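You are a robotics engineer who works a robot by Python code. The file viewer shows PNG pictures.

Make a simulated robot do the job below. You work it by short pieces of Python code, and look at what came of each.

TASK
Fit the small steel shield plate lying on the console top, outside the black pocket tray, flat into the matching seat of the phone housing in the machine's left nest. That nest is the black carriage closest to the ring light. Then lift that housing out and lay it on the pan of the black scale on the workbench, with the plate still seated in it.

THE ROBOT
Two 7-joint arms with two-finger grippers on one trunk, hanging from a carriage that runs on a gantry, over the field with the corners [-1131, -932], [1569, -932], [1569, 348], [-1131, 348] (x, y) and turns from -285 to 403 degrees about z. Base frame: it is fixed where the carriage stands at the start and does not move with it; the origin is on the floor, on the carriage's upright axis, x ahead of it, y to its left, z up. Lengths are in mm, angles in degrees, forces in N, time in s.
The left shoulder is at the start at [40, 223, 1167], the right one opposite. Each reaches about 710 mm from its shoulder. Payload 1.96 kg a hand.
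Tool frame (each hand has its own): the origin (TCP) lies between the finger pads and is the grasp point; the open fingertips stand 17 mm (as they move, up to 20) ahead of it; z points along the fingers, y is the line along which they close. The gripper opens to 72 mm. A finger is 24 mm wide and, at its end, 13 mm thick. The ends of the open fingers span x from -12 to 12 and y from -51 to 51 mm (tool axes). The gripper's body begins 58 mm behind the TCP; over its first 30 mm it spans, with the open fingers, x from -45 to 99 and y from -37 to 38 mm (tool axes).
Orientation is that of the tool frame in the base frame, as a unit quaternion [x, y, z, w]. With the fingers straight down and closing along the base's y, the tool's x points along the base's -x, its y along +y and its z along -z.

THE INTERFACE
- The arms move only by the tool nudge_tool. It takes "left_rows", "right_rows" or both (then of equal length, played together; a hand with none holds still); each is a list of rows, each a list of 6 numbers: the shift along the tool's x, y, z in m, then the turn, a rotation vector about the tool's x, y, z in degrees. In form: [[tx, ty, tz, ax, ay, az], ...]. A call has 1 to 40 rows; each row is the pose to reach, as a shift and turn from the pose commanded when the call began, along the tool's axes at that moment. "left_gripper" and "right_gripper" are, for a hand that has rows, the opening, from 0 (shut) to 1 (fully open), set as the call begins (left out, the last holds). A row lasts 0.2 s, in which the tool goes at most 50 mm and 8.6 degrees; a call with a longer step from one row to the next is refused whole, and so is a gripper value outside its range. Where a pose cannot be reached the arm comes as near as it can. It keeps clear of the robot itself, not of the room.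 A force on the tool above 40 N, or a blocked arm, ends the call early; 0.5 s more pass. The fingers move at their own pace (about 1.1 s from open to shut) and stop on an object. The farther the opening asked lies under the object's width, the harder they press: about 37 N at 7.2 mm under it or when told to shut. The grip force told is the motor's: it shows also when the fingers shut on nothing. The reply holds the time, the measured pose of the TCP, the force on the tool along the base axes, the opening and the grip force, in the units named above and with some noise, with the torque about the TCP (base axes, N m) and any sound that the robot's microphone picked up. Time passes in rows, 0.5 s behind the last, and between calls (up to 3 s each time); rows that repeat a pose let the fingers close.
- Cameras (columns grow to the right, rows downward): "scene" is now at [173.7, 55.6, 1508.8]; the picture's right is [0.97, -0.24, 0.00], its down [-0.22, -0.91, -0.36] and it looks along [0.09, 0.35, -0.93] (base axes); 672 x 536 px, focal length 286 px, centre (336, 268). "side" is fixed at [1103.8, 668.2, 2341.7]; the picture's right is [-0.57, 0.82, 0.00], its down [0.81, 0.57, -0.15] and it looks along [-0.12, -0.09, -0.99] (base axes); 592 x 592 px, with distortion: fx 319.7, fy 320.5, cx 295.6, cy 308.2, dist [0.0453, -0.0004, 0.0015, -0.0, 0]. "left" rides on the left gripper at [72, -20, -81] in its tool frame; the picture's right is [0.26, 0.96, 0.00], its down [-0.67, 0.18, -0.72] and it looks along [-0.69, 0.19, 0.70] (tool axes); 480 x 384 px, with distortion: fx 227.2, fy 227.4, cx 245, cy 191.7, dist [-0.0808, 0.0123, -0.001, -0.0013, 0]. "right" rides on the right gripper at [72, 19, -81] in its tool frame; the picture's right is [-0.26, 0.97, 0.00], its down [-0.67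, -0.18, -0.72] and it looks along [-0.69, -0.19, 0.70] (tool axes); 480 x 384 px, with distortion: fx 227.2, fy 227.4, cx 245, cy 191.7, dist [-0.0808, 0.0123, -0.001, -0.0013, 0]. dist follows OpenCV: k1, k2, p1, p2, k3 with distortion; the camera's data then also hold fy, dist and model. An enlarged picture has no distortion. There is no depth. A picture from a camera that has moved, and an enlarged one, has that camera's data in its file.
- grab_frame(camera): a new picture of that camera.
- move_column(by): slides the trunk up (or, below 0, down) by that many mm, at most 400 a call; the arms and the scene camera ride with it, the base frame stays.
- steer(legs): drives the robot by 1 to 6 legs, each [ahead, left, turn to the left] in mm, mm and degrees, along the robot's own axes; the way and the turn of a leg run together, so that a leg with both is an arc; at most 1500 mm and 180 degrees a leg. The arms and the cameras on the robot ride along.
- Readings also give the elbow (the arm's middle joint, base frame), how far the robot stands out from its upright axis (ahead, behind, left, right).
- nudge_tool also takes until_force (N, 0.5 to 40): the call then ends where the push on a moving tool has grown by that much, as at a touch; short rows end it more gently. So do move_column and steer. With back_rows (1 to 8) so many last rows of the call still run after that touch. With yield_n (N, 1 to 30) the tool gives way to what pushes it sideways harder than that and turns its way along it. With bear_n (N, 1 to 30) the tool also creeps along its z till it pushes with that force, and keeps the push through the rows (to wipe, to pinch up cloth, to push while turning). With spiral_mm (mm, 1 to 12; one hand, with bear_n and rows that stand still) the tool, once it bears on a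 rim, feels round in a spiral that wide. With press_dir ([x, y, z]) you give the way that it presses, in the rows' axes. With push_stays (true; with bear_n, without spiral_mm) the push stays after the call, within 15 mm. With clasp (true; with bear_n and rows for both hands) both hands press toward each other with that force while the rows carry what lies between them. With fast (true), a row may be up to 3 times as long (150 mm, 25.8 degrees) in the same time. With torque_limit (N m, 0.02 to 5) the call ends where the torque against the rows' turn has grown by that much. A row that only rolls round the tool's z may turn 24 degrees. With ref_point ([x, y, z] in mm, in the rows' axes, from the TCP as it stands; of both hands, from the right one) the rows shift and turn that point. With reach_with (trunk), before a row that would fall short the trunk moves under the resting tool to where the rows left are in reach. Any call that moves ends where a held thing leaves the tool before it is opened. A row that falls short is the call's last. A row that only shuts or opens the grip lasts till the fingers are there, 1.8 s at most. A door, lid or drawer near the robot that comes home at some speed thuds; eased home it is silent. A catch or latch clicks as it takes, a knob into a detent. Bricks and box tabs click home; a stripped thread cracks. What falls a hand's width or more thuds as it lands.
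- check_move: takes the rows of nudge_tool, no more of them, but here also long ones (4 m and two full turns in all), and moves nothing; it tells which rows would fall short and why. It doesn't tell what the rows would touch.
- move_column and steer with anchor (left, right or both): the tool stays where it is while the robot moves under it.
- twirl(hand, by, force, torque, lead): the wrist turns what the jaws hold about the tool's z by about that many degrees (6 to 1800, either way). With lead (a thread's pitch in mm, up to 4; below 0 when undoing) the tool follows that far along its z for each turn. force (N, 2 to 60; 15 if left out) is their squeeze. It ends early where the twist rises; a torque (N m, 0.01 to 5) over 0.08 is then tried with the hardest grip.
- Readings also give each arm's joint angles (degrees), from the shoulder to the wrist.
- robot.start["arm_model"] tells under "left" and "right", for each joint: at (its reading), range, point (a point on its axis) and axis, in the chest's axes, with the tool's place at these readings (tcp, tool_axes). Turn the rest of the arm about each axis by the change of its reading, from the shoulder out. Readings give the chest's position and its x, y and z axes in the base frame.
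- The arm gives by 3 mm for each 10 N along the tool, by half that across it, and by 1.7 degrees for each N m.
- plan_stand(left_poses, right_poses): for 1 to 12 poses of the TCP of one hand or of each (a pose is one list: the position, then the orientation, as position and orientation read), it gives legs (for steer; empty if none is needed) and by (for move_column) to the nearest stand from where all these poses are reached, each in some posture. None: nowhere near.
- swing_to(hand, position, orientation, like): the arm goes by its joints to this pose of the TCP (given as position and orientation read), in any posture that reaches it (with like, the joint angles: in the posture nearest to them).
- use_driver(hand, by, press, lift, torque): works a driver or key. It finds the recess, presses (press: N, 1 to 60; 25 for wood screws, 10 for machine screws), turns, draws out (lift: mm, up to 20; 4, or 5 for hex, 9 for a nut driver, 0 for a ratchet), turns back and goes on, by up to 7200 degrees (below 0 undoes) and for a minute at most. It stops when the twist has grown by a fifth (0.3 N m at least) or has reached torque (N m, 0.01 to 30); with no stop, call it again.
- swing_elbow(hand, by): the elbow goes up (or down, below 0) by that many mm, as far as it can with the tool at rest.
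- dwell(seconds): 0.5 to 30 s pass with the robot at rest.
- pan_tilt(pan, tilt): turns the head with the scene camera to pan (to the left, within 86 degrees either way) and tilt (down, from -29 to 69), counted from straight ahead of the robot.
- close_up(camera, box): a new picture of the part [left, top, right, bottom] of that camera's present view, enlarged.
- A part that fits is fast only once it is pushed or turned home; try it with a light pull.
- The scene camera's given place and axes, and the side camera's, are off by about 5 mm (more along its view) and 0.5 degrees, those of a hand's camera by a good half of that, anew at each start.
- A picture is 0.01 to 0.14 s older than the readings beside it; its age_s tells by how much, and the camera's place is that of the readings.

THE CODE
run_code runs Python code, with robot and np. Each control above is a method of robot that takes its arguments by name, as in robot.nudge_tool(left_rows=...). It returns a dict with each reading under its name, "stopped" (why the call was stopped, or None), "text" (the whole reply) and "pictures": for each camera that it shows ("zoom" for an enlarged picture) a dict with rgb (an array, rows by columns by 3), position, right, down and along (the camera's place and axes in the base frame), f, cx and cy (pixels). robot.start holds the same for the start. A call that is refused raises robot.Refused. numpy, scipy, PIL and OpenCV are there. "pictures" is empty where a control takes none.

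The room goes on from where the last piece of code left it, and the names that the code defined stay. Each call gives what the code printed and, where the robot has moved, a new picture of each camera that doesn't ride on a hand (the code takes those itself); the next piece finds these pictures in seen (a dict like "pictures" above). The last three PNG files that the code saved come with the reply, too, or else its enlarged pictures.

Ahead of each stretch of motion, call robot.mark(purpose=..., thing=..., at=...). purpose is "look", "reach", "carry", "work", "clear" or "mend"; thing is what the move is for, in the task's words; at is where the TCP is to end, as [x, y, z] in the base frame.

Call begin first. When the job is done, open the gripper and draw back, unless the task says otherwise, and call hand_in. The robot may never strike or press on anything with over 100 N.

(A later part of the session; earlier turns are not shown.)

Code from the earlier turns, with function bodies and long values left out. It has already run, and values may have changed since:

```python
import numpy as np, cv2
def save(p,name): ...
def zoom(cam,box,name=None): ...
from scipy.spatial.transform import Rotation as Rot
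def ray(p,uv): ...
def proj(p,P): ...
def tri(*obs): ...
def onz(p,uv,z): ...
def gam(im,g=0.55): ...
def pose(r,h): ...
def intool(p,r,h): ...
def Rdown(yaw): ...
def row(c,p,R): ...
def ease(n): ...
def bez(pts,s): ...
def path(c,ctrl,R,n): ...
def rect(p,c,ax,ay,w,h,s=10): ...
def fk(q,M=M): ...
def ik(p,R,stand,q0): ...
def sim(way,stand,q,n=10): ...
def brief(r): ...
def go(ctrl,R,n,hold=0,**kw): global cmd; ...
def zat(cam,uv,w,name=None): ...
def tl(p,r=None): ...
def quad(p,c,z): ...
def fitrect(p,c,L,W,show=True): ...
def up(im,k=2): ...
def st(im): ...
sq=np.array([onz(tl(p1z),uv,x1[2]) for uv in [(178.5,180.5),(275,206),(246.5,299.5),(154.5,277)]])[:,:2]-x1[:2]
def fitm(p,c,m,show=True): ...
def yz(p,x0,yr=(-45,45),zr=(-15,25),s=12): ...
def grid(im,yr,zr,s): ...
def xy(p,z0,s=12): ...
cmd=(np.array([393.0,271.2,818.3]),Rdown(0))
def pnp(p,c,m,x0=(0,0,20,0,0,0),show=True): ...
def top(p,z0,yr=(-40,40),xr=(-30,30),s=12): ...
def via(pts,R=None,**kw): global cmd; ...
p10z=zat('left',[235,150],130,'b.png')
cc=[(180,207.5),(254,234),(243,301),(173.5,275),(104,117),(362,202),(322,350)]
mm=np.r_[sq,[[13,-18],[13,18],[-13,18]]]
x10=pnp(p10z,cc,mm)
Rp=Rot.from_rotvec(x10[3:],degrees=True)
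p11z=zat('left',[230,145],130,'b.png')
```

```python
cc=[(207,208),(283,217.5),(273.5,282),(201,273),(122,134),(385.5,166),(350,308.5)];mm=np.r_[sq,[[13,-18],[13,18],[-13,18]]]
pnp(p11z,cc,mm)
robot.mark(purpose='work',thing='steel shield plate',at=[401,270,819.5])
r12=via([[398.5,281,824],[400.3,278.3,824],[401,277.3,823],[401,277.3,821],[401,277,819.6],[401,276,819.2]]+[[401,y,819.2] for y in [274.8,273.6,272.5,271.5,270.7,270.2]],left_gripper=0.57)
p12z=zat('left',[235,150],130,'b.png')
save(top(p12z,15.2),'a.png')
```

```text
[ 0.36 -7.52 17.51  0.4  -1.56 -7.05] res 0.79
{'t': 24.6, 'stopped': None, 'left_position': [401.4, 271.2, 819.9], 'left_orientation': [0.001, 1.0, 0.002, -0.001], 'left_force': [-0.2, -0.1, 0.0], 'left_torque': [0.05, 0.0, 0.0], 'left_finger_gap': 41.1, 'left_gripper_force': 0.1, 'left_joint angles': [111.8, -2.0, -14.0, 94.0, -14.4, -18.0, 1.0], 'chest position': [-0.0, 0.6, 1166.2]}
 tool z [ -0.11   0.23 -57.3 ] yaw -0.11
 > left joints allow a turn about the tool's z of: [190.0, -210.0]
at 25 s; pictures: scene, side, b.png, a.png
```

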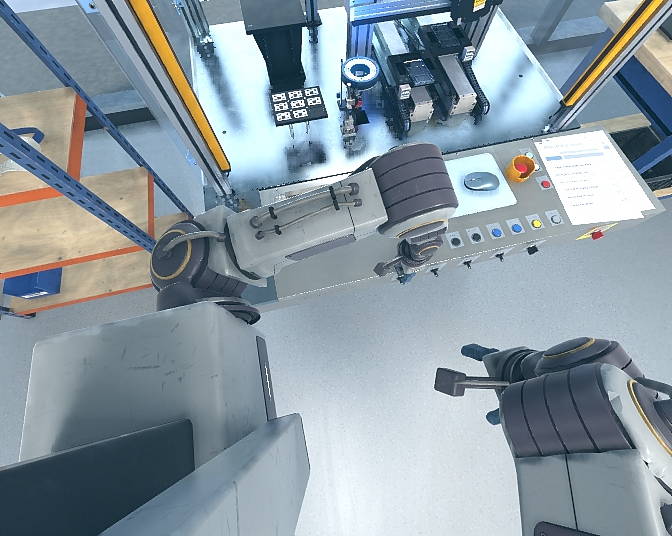

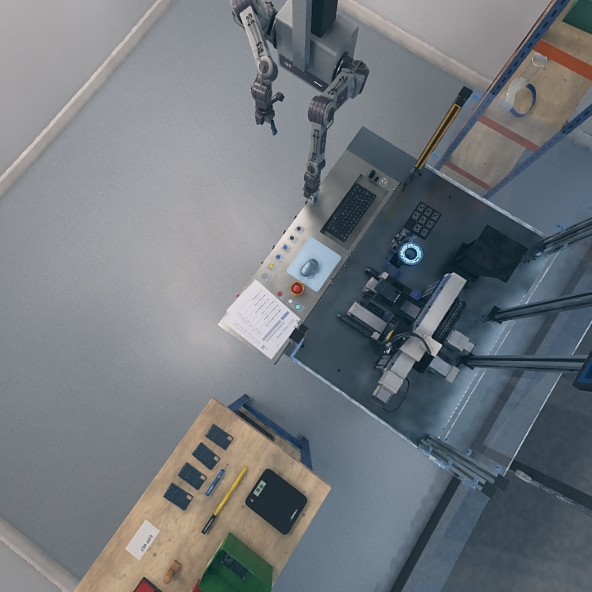

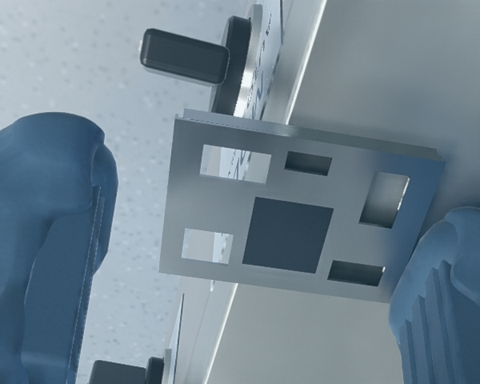

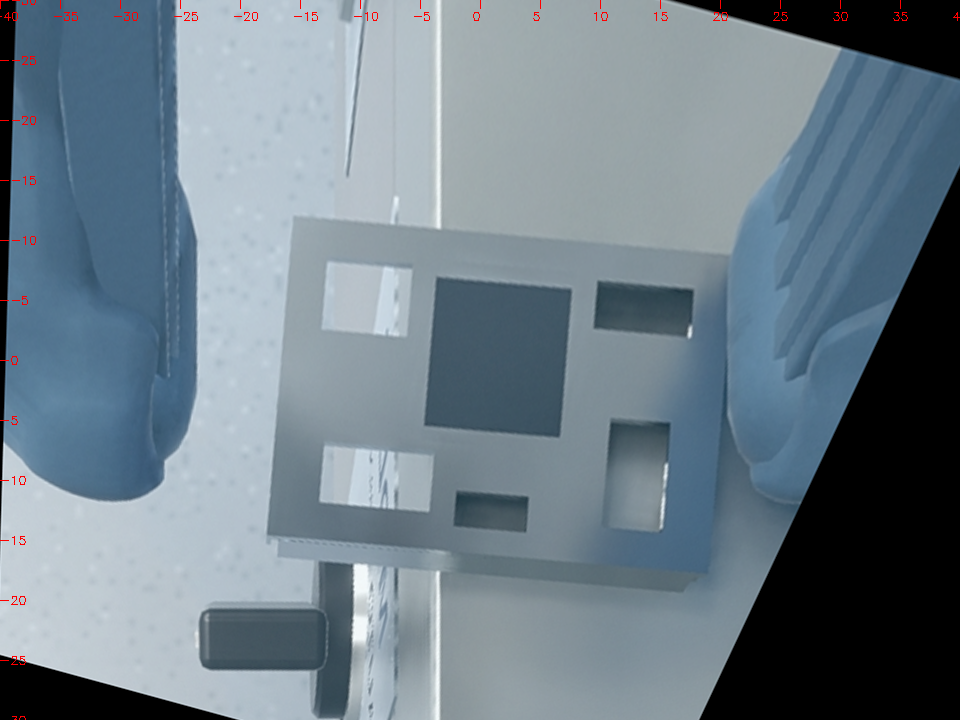

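```python
cc=[(256,196.5),(333.5,208),(315.5,274),(241.5,264),(175,117.5),(444.5,162),(159,272.5)];mm=np.r_[sq,[[13,-18],[13,18],[-13,-18]]]
x12=fitm(p12z,cc,mm);pnp(p12z,cc,mm)
print(np.array([onz(tl(p12z),uv,x12[2]+2.7) for uv in [(327,0),(289,123),(238,285),(206,383)]]))
s12=zoom('scene',[375,255,415,287],'a.png')
d12=zoom('side',[298,180,332,214],'b.png')
for yaw in [95,-85]:
    print(yaw,robot.check_move(left_rows=path(cmd,[[401,270,850],[397,253,850],[397,253,814]],Rdown(yaw),20))['text'])
```

```text
[ 4.52  1.29 12.96 -4.94] res 1.12
[ 4.31  1.35 13.24 -0.3  -1.11 -4.92] res 0.97
[[ 34.34  -3.21  15.66]
 [ 17.6   -3.1   15.66]
 [-11.75  -3.06  15.66]
 [-35.57  -3.21  15.66]]
95 every row is in reach
-85 every row is in reach
at 25 s; pictures: scene, side, a.png, b.png
```

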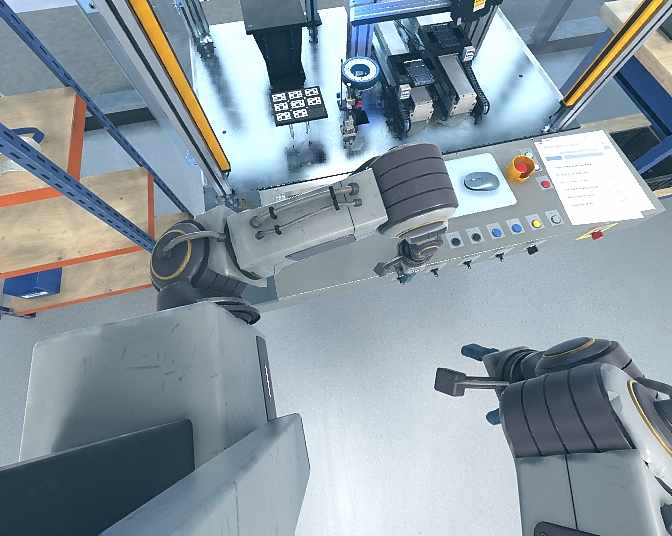

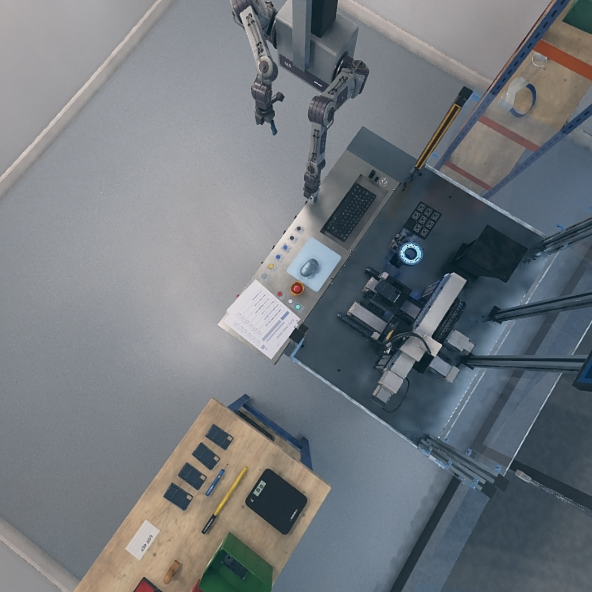

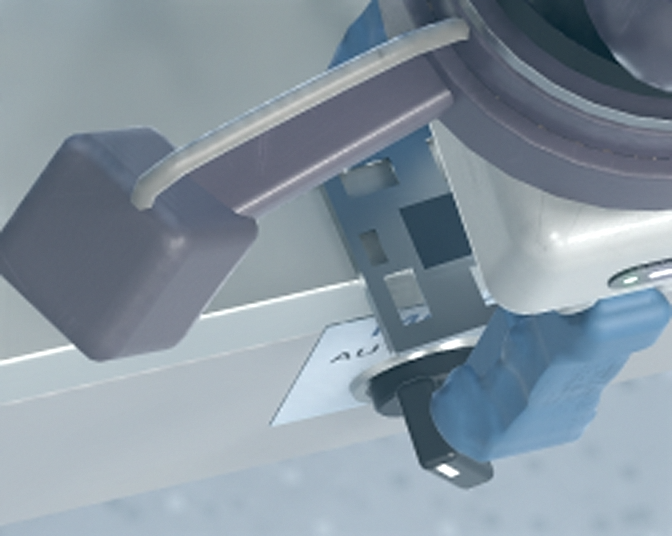

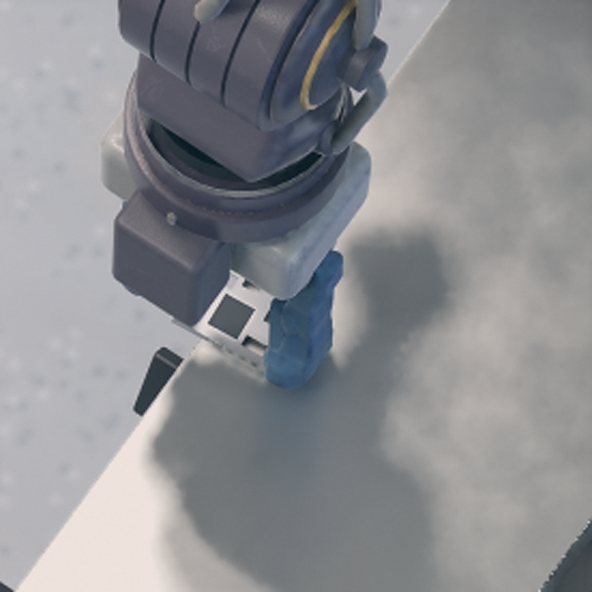

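```python
r13=via([[401,y,819.2] for y in [269.4,268.6,268.0]])
p13z=zat('left',[235,150],130);save(top(p13z,15.5),'c.png')
robot.mark(purpose='reach',thing='steel shield plate',at=[399,254.3,812.7])
c0_=cmd
rows=[row(c0_,[401,268.6,820.5],Rdown(0)),row(c0_,[401,269,825],Rdown(0))]
for s in ease(18):
    rows.append(row(c0_,bez([[401,269,827],[401,266,838],[399,254.3,836],[399,254.3,823]],s),Rdown(94.3*s)))
r14=robot.nudge_tool(left_rows=[[float(x) for x in r] for r in rows]);brief(r14)
cmd=(np.array([399,254.3,823.]),Rdown(94.3))
p14z=zat('left',[240,170],130,'b.png')
save(top(p14z,19.3,xr=(-45,15)),'a.png')
```

```text
{'t': 25.3, 'stopped': None, 'left_position': [400.4, 267.6, 820.5], 'left_orientation': [0.001, 1.0, 0.002, -0.001], 'left_force': [-0.2, -0.2, 0.1], 'left_torque': [0.01, 0.01, 0.03], 'left_finger_gap': 41.1, 'left_gripper_force': 0.0, 'left_joint angles': [111.8, -2.1, -13.9, 94.1, -14.3, -18.0, 1.1], 'chest position': [-0.0, 0.6, 1166.2]}
 tool z [ -0.11   0.23 -57.3 ] yaw -0.11
 > left joints allow a turn about the tool's z of: [190.0, -210.0]
{'t': 29.6, 'stopped': None, 'left_position': [398.3, 254.3, 823.1], 'left_orientation': [0.733, -0.681, -0.001, -0.001], 'left_force': [-0.3, 0.6, -0.1], 'left_torque': [0.0, -0.01, 0.0], 'left_finger_gap': 41.1, 'left_gripper_force': 0.0, 'left_joint angles': [113.9, 10.8, 5.7, 95.8, 10.2, -17.7, 83.5], 'chest position': [-0.0, 0.6, 1166.2]}
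 tool z [ -0.01   0.16 -57.3 ] yaw -265.79
 > left joints allow a turn about the tool's z of: [290.0, -110.0]
at 30 s; pictures: scene, side, c.png, b.png, a.png
```

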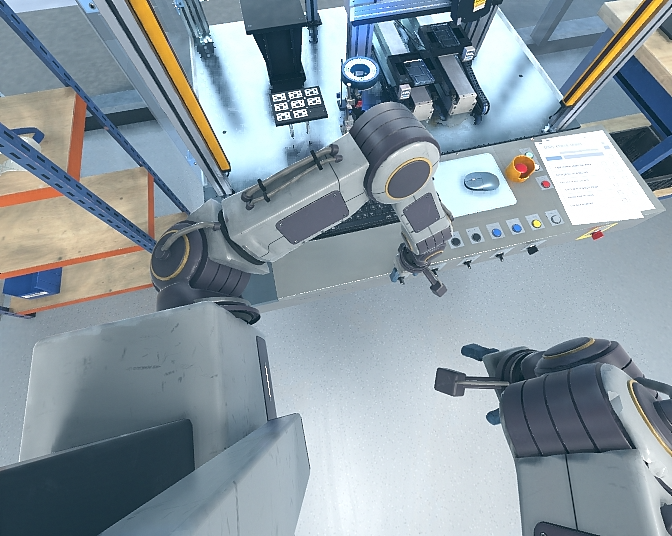

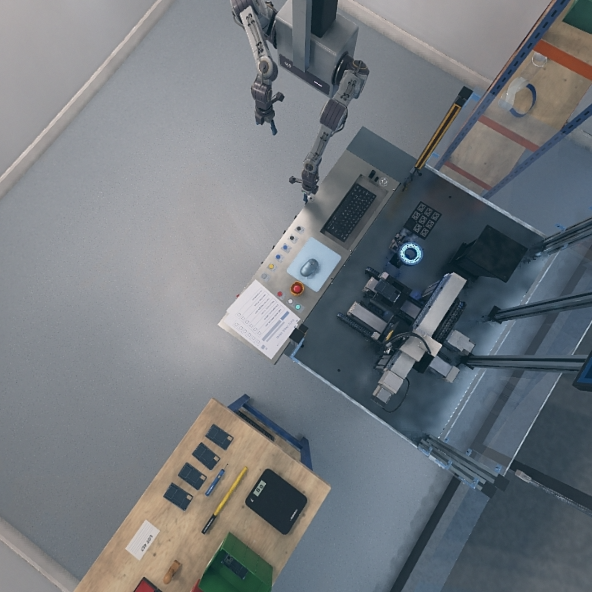

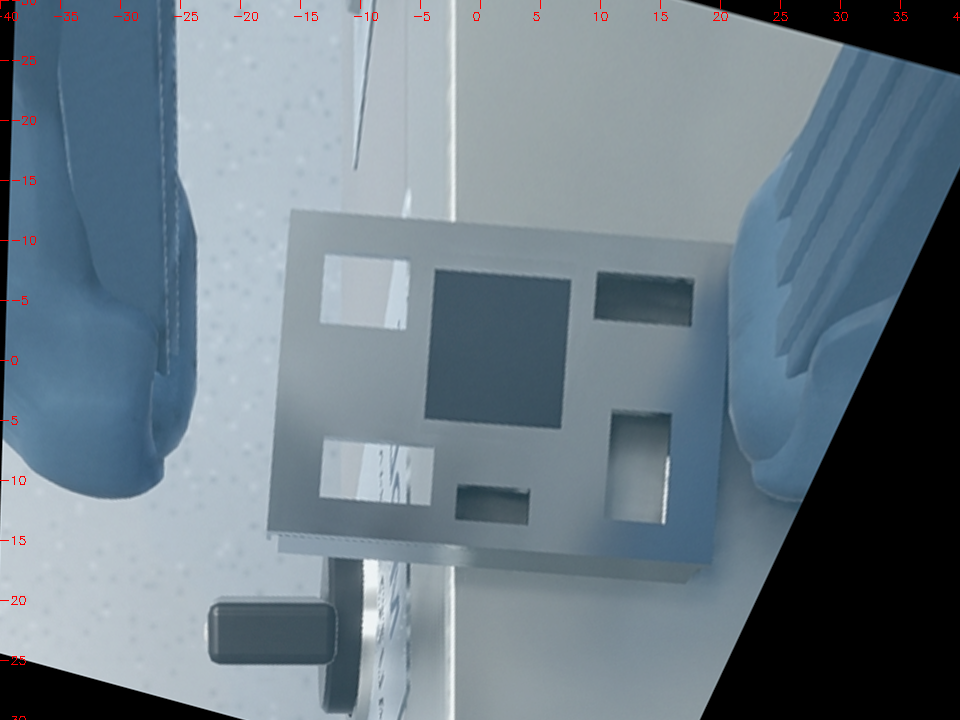

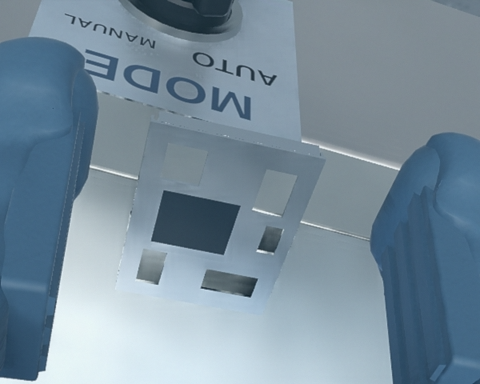

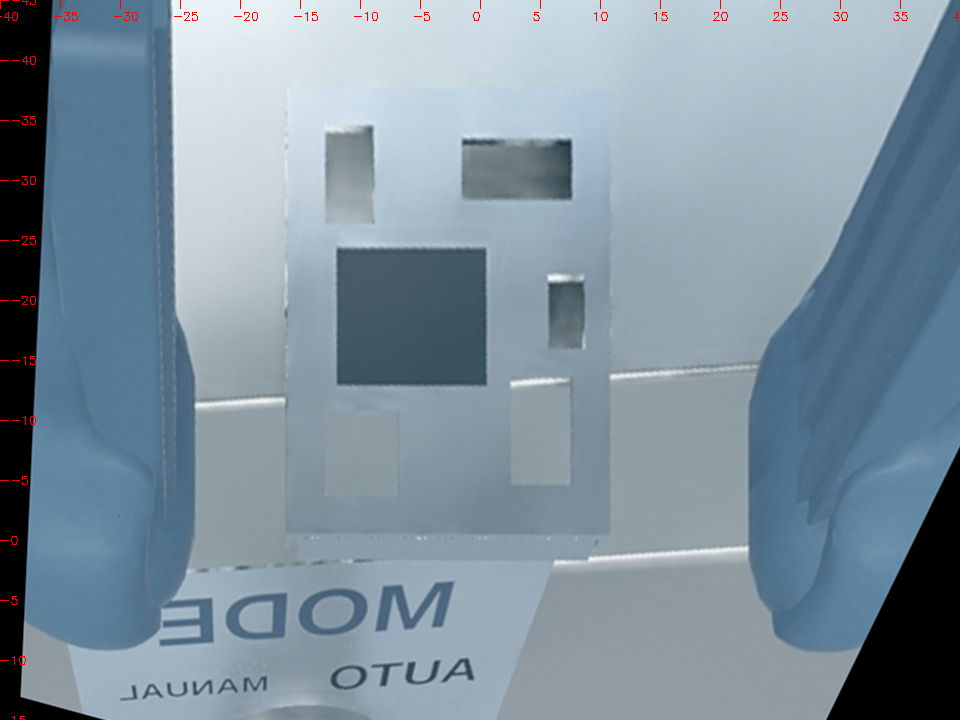

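```python
R90=np.array([[0,-1],[1,0]])   # plate model turned into the present grip
sq2=sq@R90.T;print(sq2)
def pm(pts): return np.array(pts,float)
cc=[(239,205),(224,255),(151.5,242),(163,190),(150,122),(326,158)];mm=np.r_[sq2,[[18,-13],[18,13]]]
x14=fitm(p14z,cc,mm)
dz=x14[2]+2.6-8.9;print(dz)
r15=robot.nudge_tool(left_rows=[[0.0005,-0.0005,f*dz/1000,0,0,0] for f in [.15,.4,.6,.75,.9,1]],left_gripper=0.47);brief(r15)
cmd=(cmd[0]+cmd[1]@np.array([.5,-.5,dz]),cmd[1])
p15z=zat('left',[240,180],130,'b.png')
save(top(p15z,7.5,xr=(-40,20)),'a.png')
```

```text
[[ 6.04  2.94]
 [-5.06  2.92]
 [-5.06 -9.07]
 [ 6.06 -9.09]]
[-15.95  -3.03  15.77  -0.87] res 0.91
9.472012761597115
{'t': 31.2, 'stopped': None, 'left_position': [398.7, 253.3, 813.6], 'left_orientation': [0.733, -0.681, -0.001, -0.001], 'left_force': [-0.2, -0.7, 0.3], 'left_torque': [0.01, -0.04, -0.01], 'left_finger_gap': 33.1, 'left_gripper_force': 0.2, 'left_joint angles': [111.9, 10.7, 5.9, 94.5, 10.0, -17.1, 83.5], 'chest position': [-0.0, 0.6, 1166.2]}
 tool z [ -0.01   0.16 -57.3 ] yaw -265.79
 > left joints allow a turn about the tool's z of: [290.0, -110.0]
at 31 s; pictures: scene, side, b.png, a.png
```

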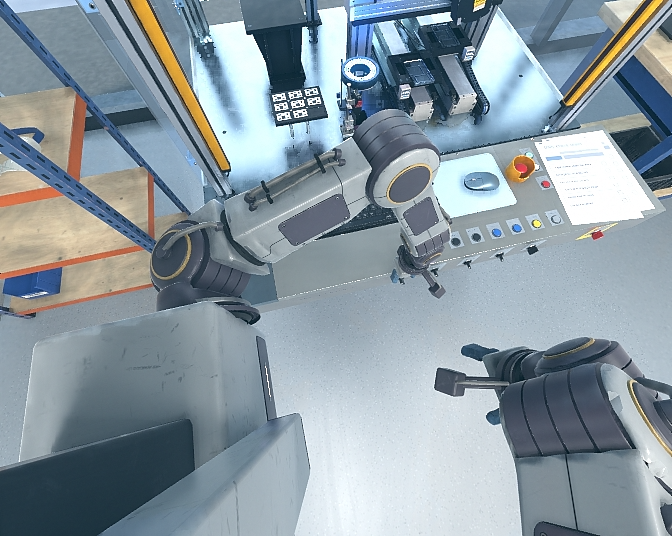

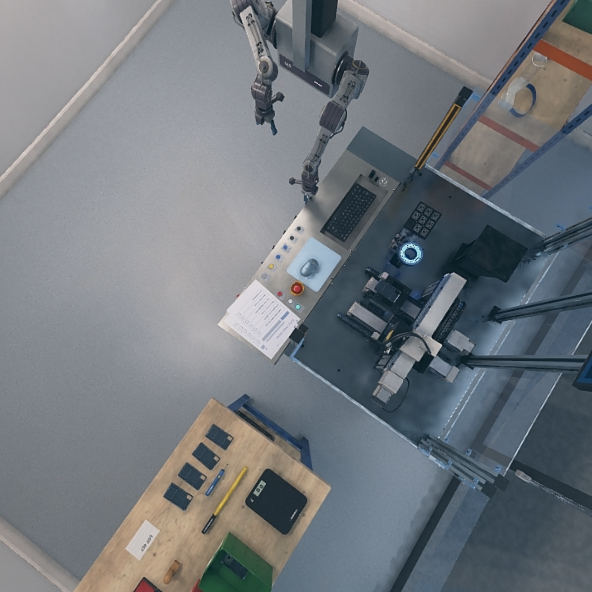

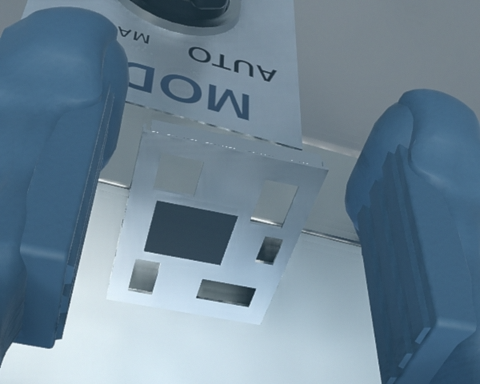

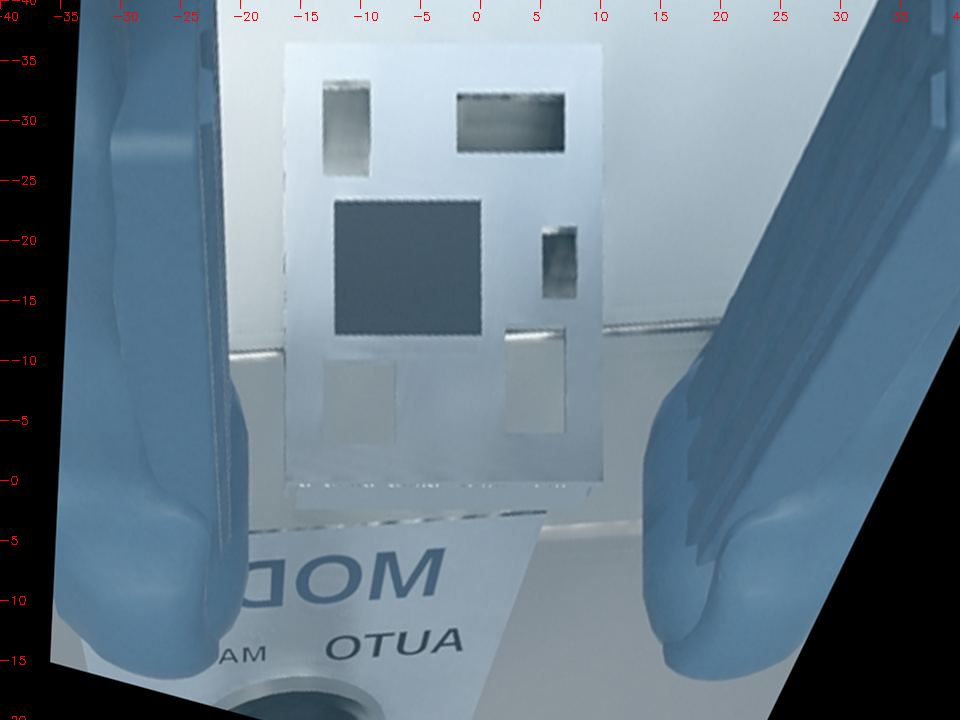

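```python
r16=robot.nudge_tool(left_rows=[[0]*6]*4,left_gripper=0.26);brief(r16)
p16z=zat('left',[240,180],130,'b.png')
save(top(p16z,6,xr=(-40,20)),'a.png')
```

```text
{'t': 32.7, 'stopped': None, 'left_position': [398.6, 255.6, 813.1], 'left_orientation': [0.733, -0.681, -0.001, -0.001], 'left_force': [-0.9, 0.3, -0.4], 'left_torque': [-0.04, 0.03, 0.0], 'left_finger_gap': 25.8, 'left_gripper_force': 31.3, 'left_joint angles': [111.9, 10.8, 5.8, 94.4, 10.0, -17.1, 83.4], 'chest position': [-0.0, 0.6, 1166.2]}
 tool z [ -0.01   0.16 -57.3 ] yaw -265.79
 > left joints allow a turn about the tool's z of: [290.0, -110.0]
at 33 s; pictures: scene, side, b.png, a.png
```

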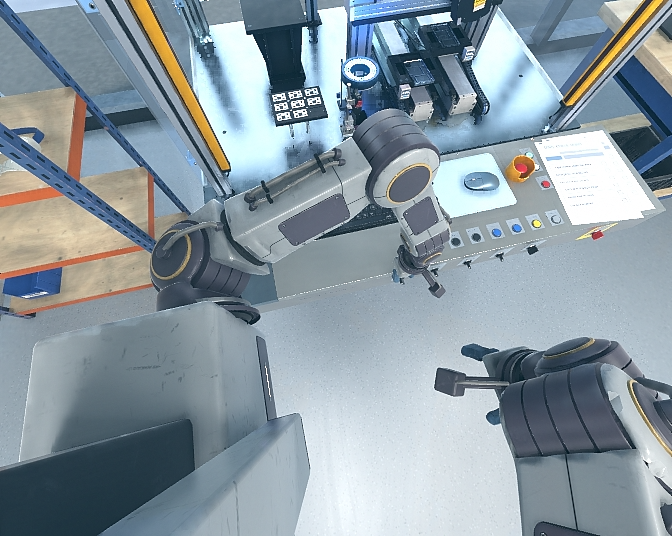

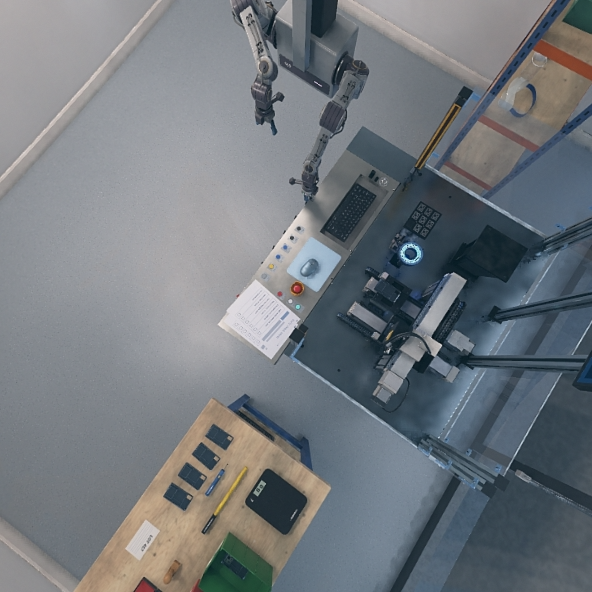

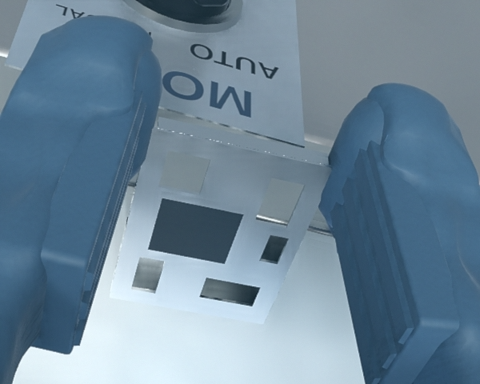

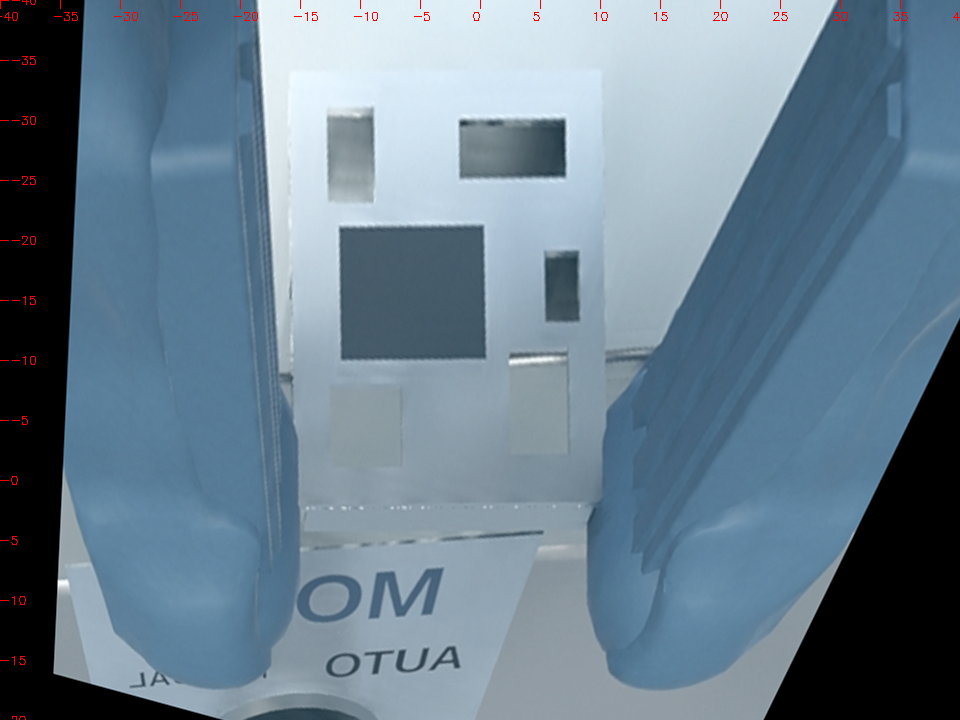

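```python
robot.mark(purpose='carry',thing='steel shield plate',at=[616,735,950])
r17=go([cmd[0]+[0,0,15],cmd[0]+[0,0,24],[392,292,840]],Rdown(88),7)
p17z=zat('left',[240,180],130,'b.png')
save(top(p17z,6,xr=(-40,20)),'a.png')
```

```text
{'t': 34.6, 'stopped': None, 'left_position': [390.8, 292.1, 840.7], 'left_orientation': [-0.694, 0.72, 0.0, 0.0], 'left_force': [0.3, -0.2, 0.0], 'left_torque': [0.0, 0.02, 0.0], 'left_finger_gap': 25.8, 'left_gripper_force': 31.5, 'left_joint angles': [118.3, 13.6, -1.0, 98.8, 5.8, -18.7, 73.6], 'chest position': [-0.0, 0.7, 1166.0]}
 tool z [  0.    0.  -57.3] yaw 87.89
 > left joints allow a turn about the tool's z of: [280.0, -120.0]
at 35 s; pictures: scene, side, b.png, a.png
```

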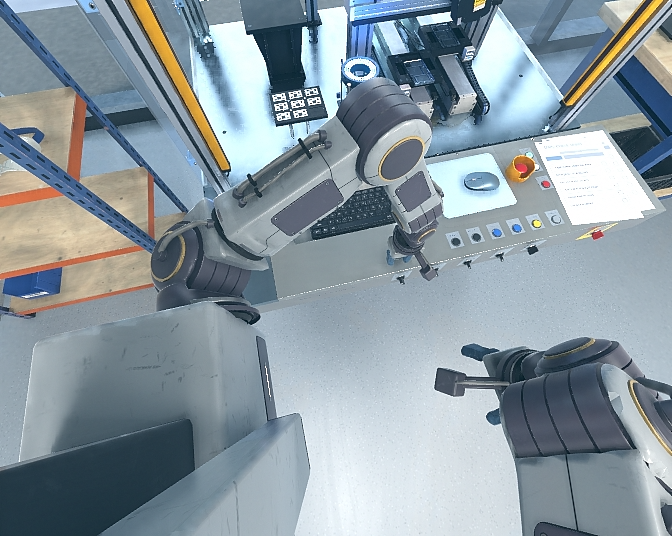

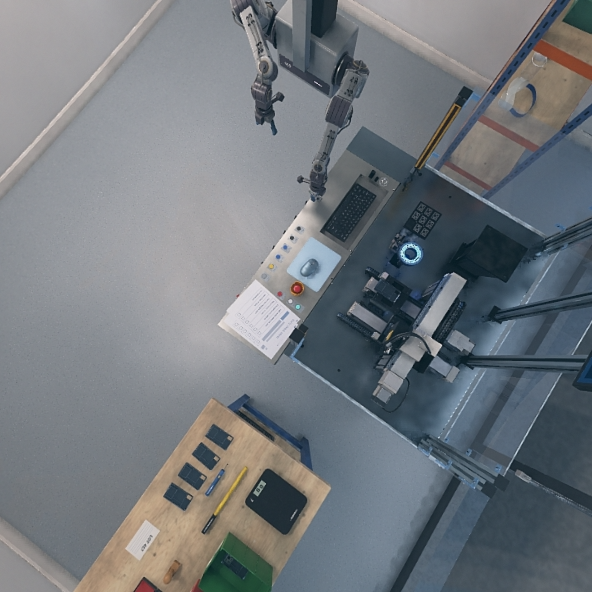

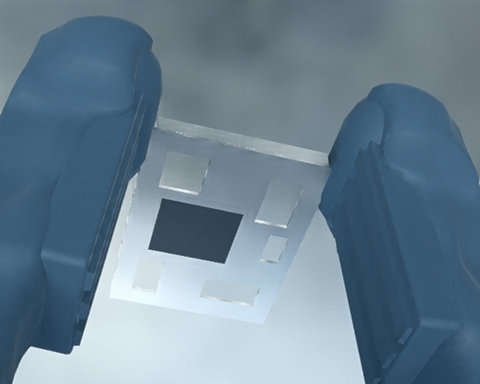

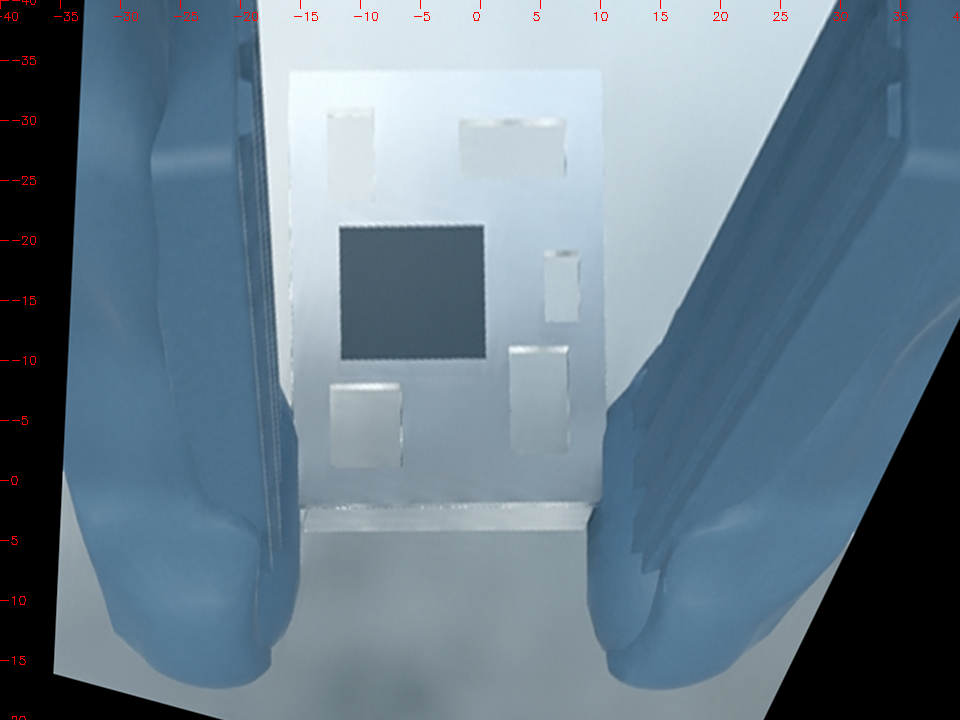

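```python
rows=path(cmd,[[375,330,930],[285,420,985]],Rdown(0),18)
print(robot.check_move(left_rows=rows)['text'])
r18=go([[375,330,930],[285,420,985]],Rdown(0),18)
print(r18['left_elbow'],r18['stands out'])
if not r18['stopped'] and r18['left_finger_gap']>24:
    r19=robot.steer(legs=[[330,320,0]]);brief(r19);print(r19['robot x, y, heading'])
    p19=robot.grab_frame(camera='left')['pictures']['left'];save(p19,'a.png')
```

```text
every row is in reach
{'t': 38.5, 'stopped': None, 'left_position': [283.6, 420.3, 986.1], 'left_orientation': [-0.001, 1.0, -0.001, 0.001], 'left_force': [0.5, 0.2, 0.1], 'left_torque': [-0.02, 0.01, 0.01], 'left_finger_gap': 25.8, 'left_gripper_force': 31.6, 'left_joint angles': [150.0, 10.5, -42.8, 120.0, -15.2, -30.0, -34.4], 'chest position': [-0.0, 0.7, 1166.0]}
 tool z [  0.11  -0.11 -57.3 ] yaw 0.11
 > left joints allow a turn about the tool's z of: [150.0, -220.0]
[183.1, 291.2, 1377.7] [413.0, 94.0, 469.0, 280.0]
{'t': 41.3, 'stopped': None, 'left_position': [615.0, 735.2, 985.6], 'left_orientation': [-0.005, 1.0, -0.001, 0.001], 'left_force': [-1.1, -0.1, -0.4], 'left_torque': [0.03, -0.05, 0.0], 'left_finger_gap': 25.8, 'left_gripper_force': 31.1, 'left_joint angles': [150.0, 10.5, -42.7, 120.1, -15.2, -29.9, -34.3], 'chest position': [333.3, 312.8, 1166.5]}
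 tool z [  0.12  -0.11 -57.3 ] yaw 0.57
[331.0, 308.7, 0.2]
at 41 s; pictures: scene, side, a.png
```

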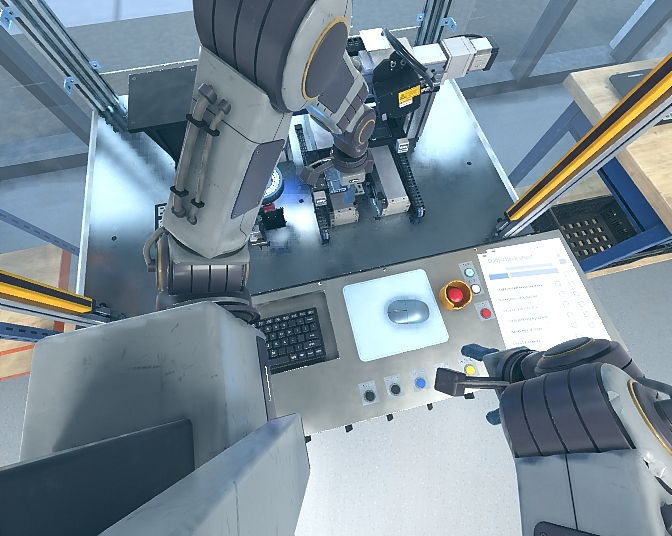

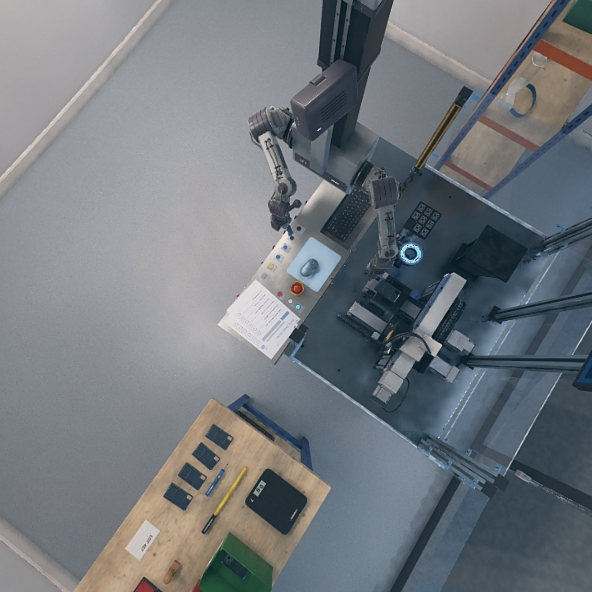

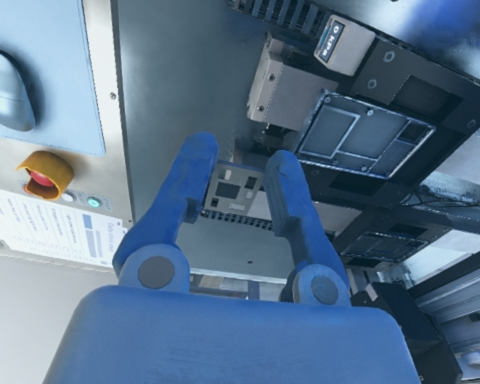

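```python
h1=zoom('left',[290,70,440,190]);save(up(gam(h1['rgb'],.7)),'a.png')
h2=zoom('left',[330,20,480,140]);save(up(gam(h2['rgb'],.6)),'b.png')
h3=zoom('left',[290,130,440,250]);save(up(gam(h3['rgb'],.6)),'c.png')
print(h1['position'],intool(h1,r19,'left')['position'])
```

```text
[ 540.9  714.9 1066.7] [ 74.14 -19.72 -81.21]
at 41 s; pictures: a.png, b.png, c.png
```

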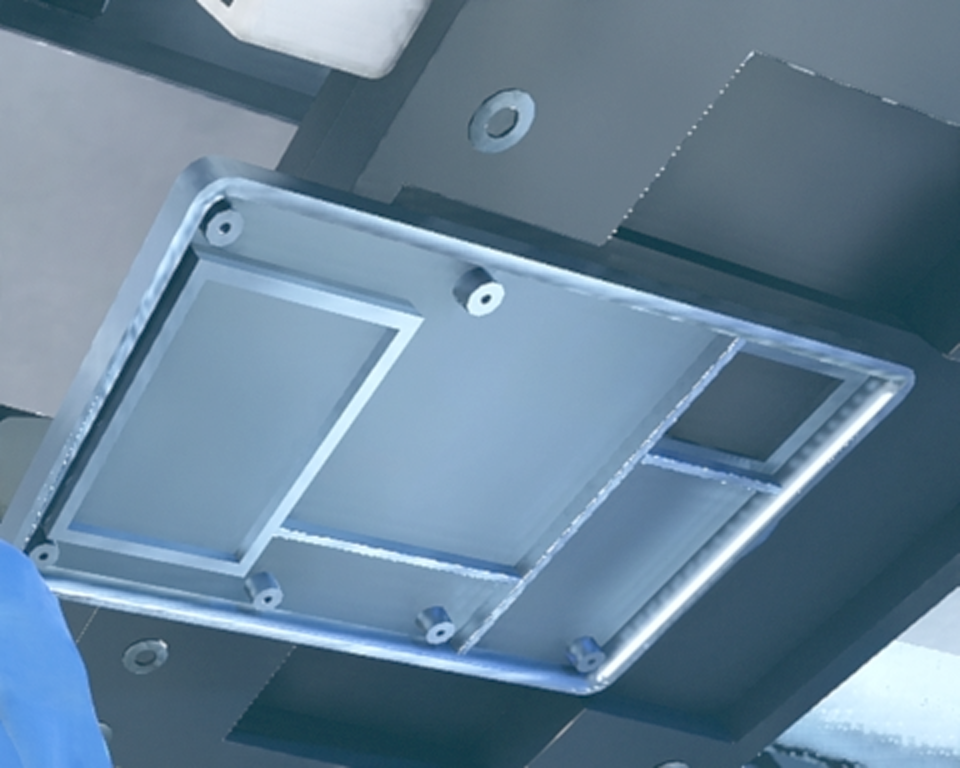

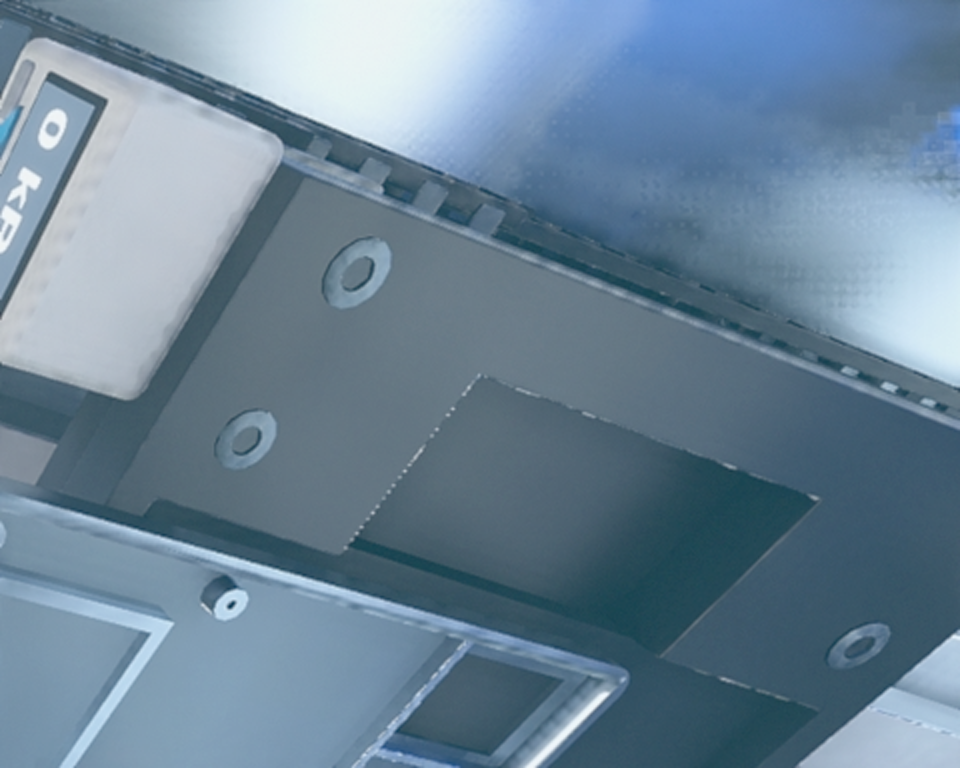

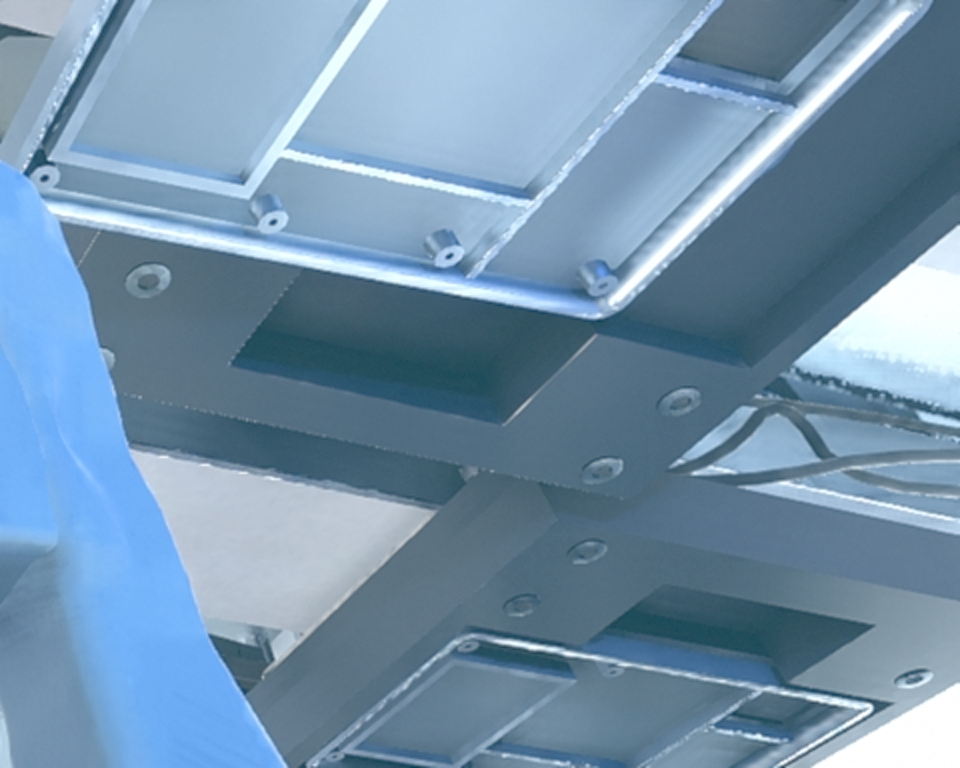

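```python
H2=lambda L:[((u+.5)/2-.5,(v+.5)/2-.5) for u,v in L]
def show(p,L,z): return np.array([onz(tl(p),uv,z) for uv in H2(L)])
for z in [72,76,80]:
    A=np.r_[show(h2,[(246,439),(859,646)],z),show(h3,[(679,402),(147,280)],z)]
    print(z,A.mean(0),np.linalg.norm(A-np.roll(A,-1,0),axis=1))
print(A)
boss=np.array([[25,0],[-25,0],[25,38],[-25,38],[-25,70],[-25,100]])
xb=pnp(h1,H2([(225,228),(44,555),(485,299),(267,596),(441,632),(589,661)]),boss,x0=(0,50,70,0,0,0))
z=76
print('nest front edge, pocket corner',show(h1,[(353,193),(402,186),(607,246),(752,53)],z))
print('right',show(h3,[(101,230),(231,365),(503,423),(597,335),(749,367)],z))
print('left',show(h2,[(819,497),(661,656),(819,709)],z))
```

```text
72 [  1.59 124.44  72.  ] [97.89 81.54 97.59 81.56]
76 [ -0.25 128.2   76.  ] [100.45  83.67 100.14  83.69]
80 [ -2.09 131.97  80.  ] [103.01  85.8  102.7   85.82]
[[ 41.3   81.11  80.  ]
 [ 40.33 184.12  80.  ]
 [-45.46 182.67  80.  ]
 [-44.51  79.97  80.  ]]
[-1.74 53.48 74.51  4.4   0.42  0.58] res 0.88
nest front edge, pocket corner [[ 30.45  67.    76.  ]
 [ 32.69  72.11  76.  ]
 [ 33.02 100.69  76.  ]
 [ 55.37 100.54  76.  ]]
right [[-34.5   66.16  76.  ]
 [-54.71  99.67  76.  ]
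 [-54.88 152.26  76.  ]
 [-33.08 153.17  76.  ]
 [-32.57 182.55  76.  ]]
left [[ 55.23 153.54  76.  ]
 [ 32.68 153.84  76.  ]
 [ 32.14 183.4   76.  ]]
at 41 s; pictures: none, as the robot has not moved
```

```python
cmd=(np.array([614.5,735.0,985.5]),Rdown(0.55));cmd19=cmd
robot.mark(purpose='reach',thing='phone housing',at=[617.6,746,925.5])
r20=go([[617,738,940],[617.6,746,925.5]],Rdown(0),7);cmd20=cmd
p20=robot.grab_frame(camera='left')['pictures']['left']
k1=zoom('left',[280,90,480,250]);save(up(gam(k1['rgb'],.65)),'a.png')
k2=zoom('left',[300,160,480,304]);save(up(gam(k2['rgb'],.65)),'b.png')
s20=zoom('scene',[305,140,385,204],'c.png')
```

```text
{'t': 43.0, 'stopped': None, 'left_position': [618.7, 746.5, 926.0], 'left_orientation': [-0.001, 1.0, -0.002, 0.0], 'left_force': [0.4, -0.1, 0.8], 'left_torque': [-0.04, -0.01, -0.01], 'left_finger_gap': 25.8, 'left_gripper_force': 31.4, 'left_joint angles': [139.0, 17.7, -39.3, 115.4, -15.1, -21.8, -35.2], 'chest position': [332.5, 313.4, 1167.1]}
 tool z [  0.    -0.23 -57.3 ] yaw 0.11
 > left joints allow a turn about the tool's z of: [150.0, -230.0]
at 43 s; pictures: scene, side, a.png, b.png, c.png
```

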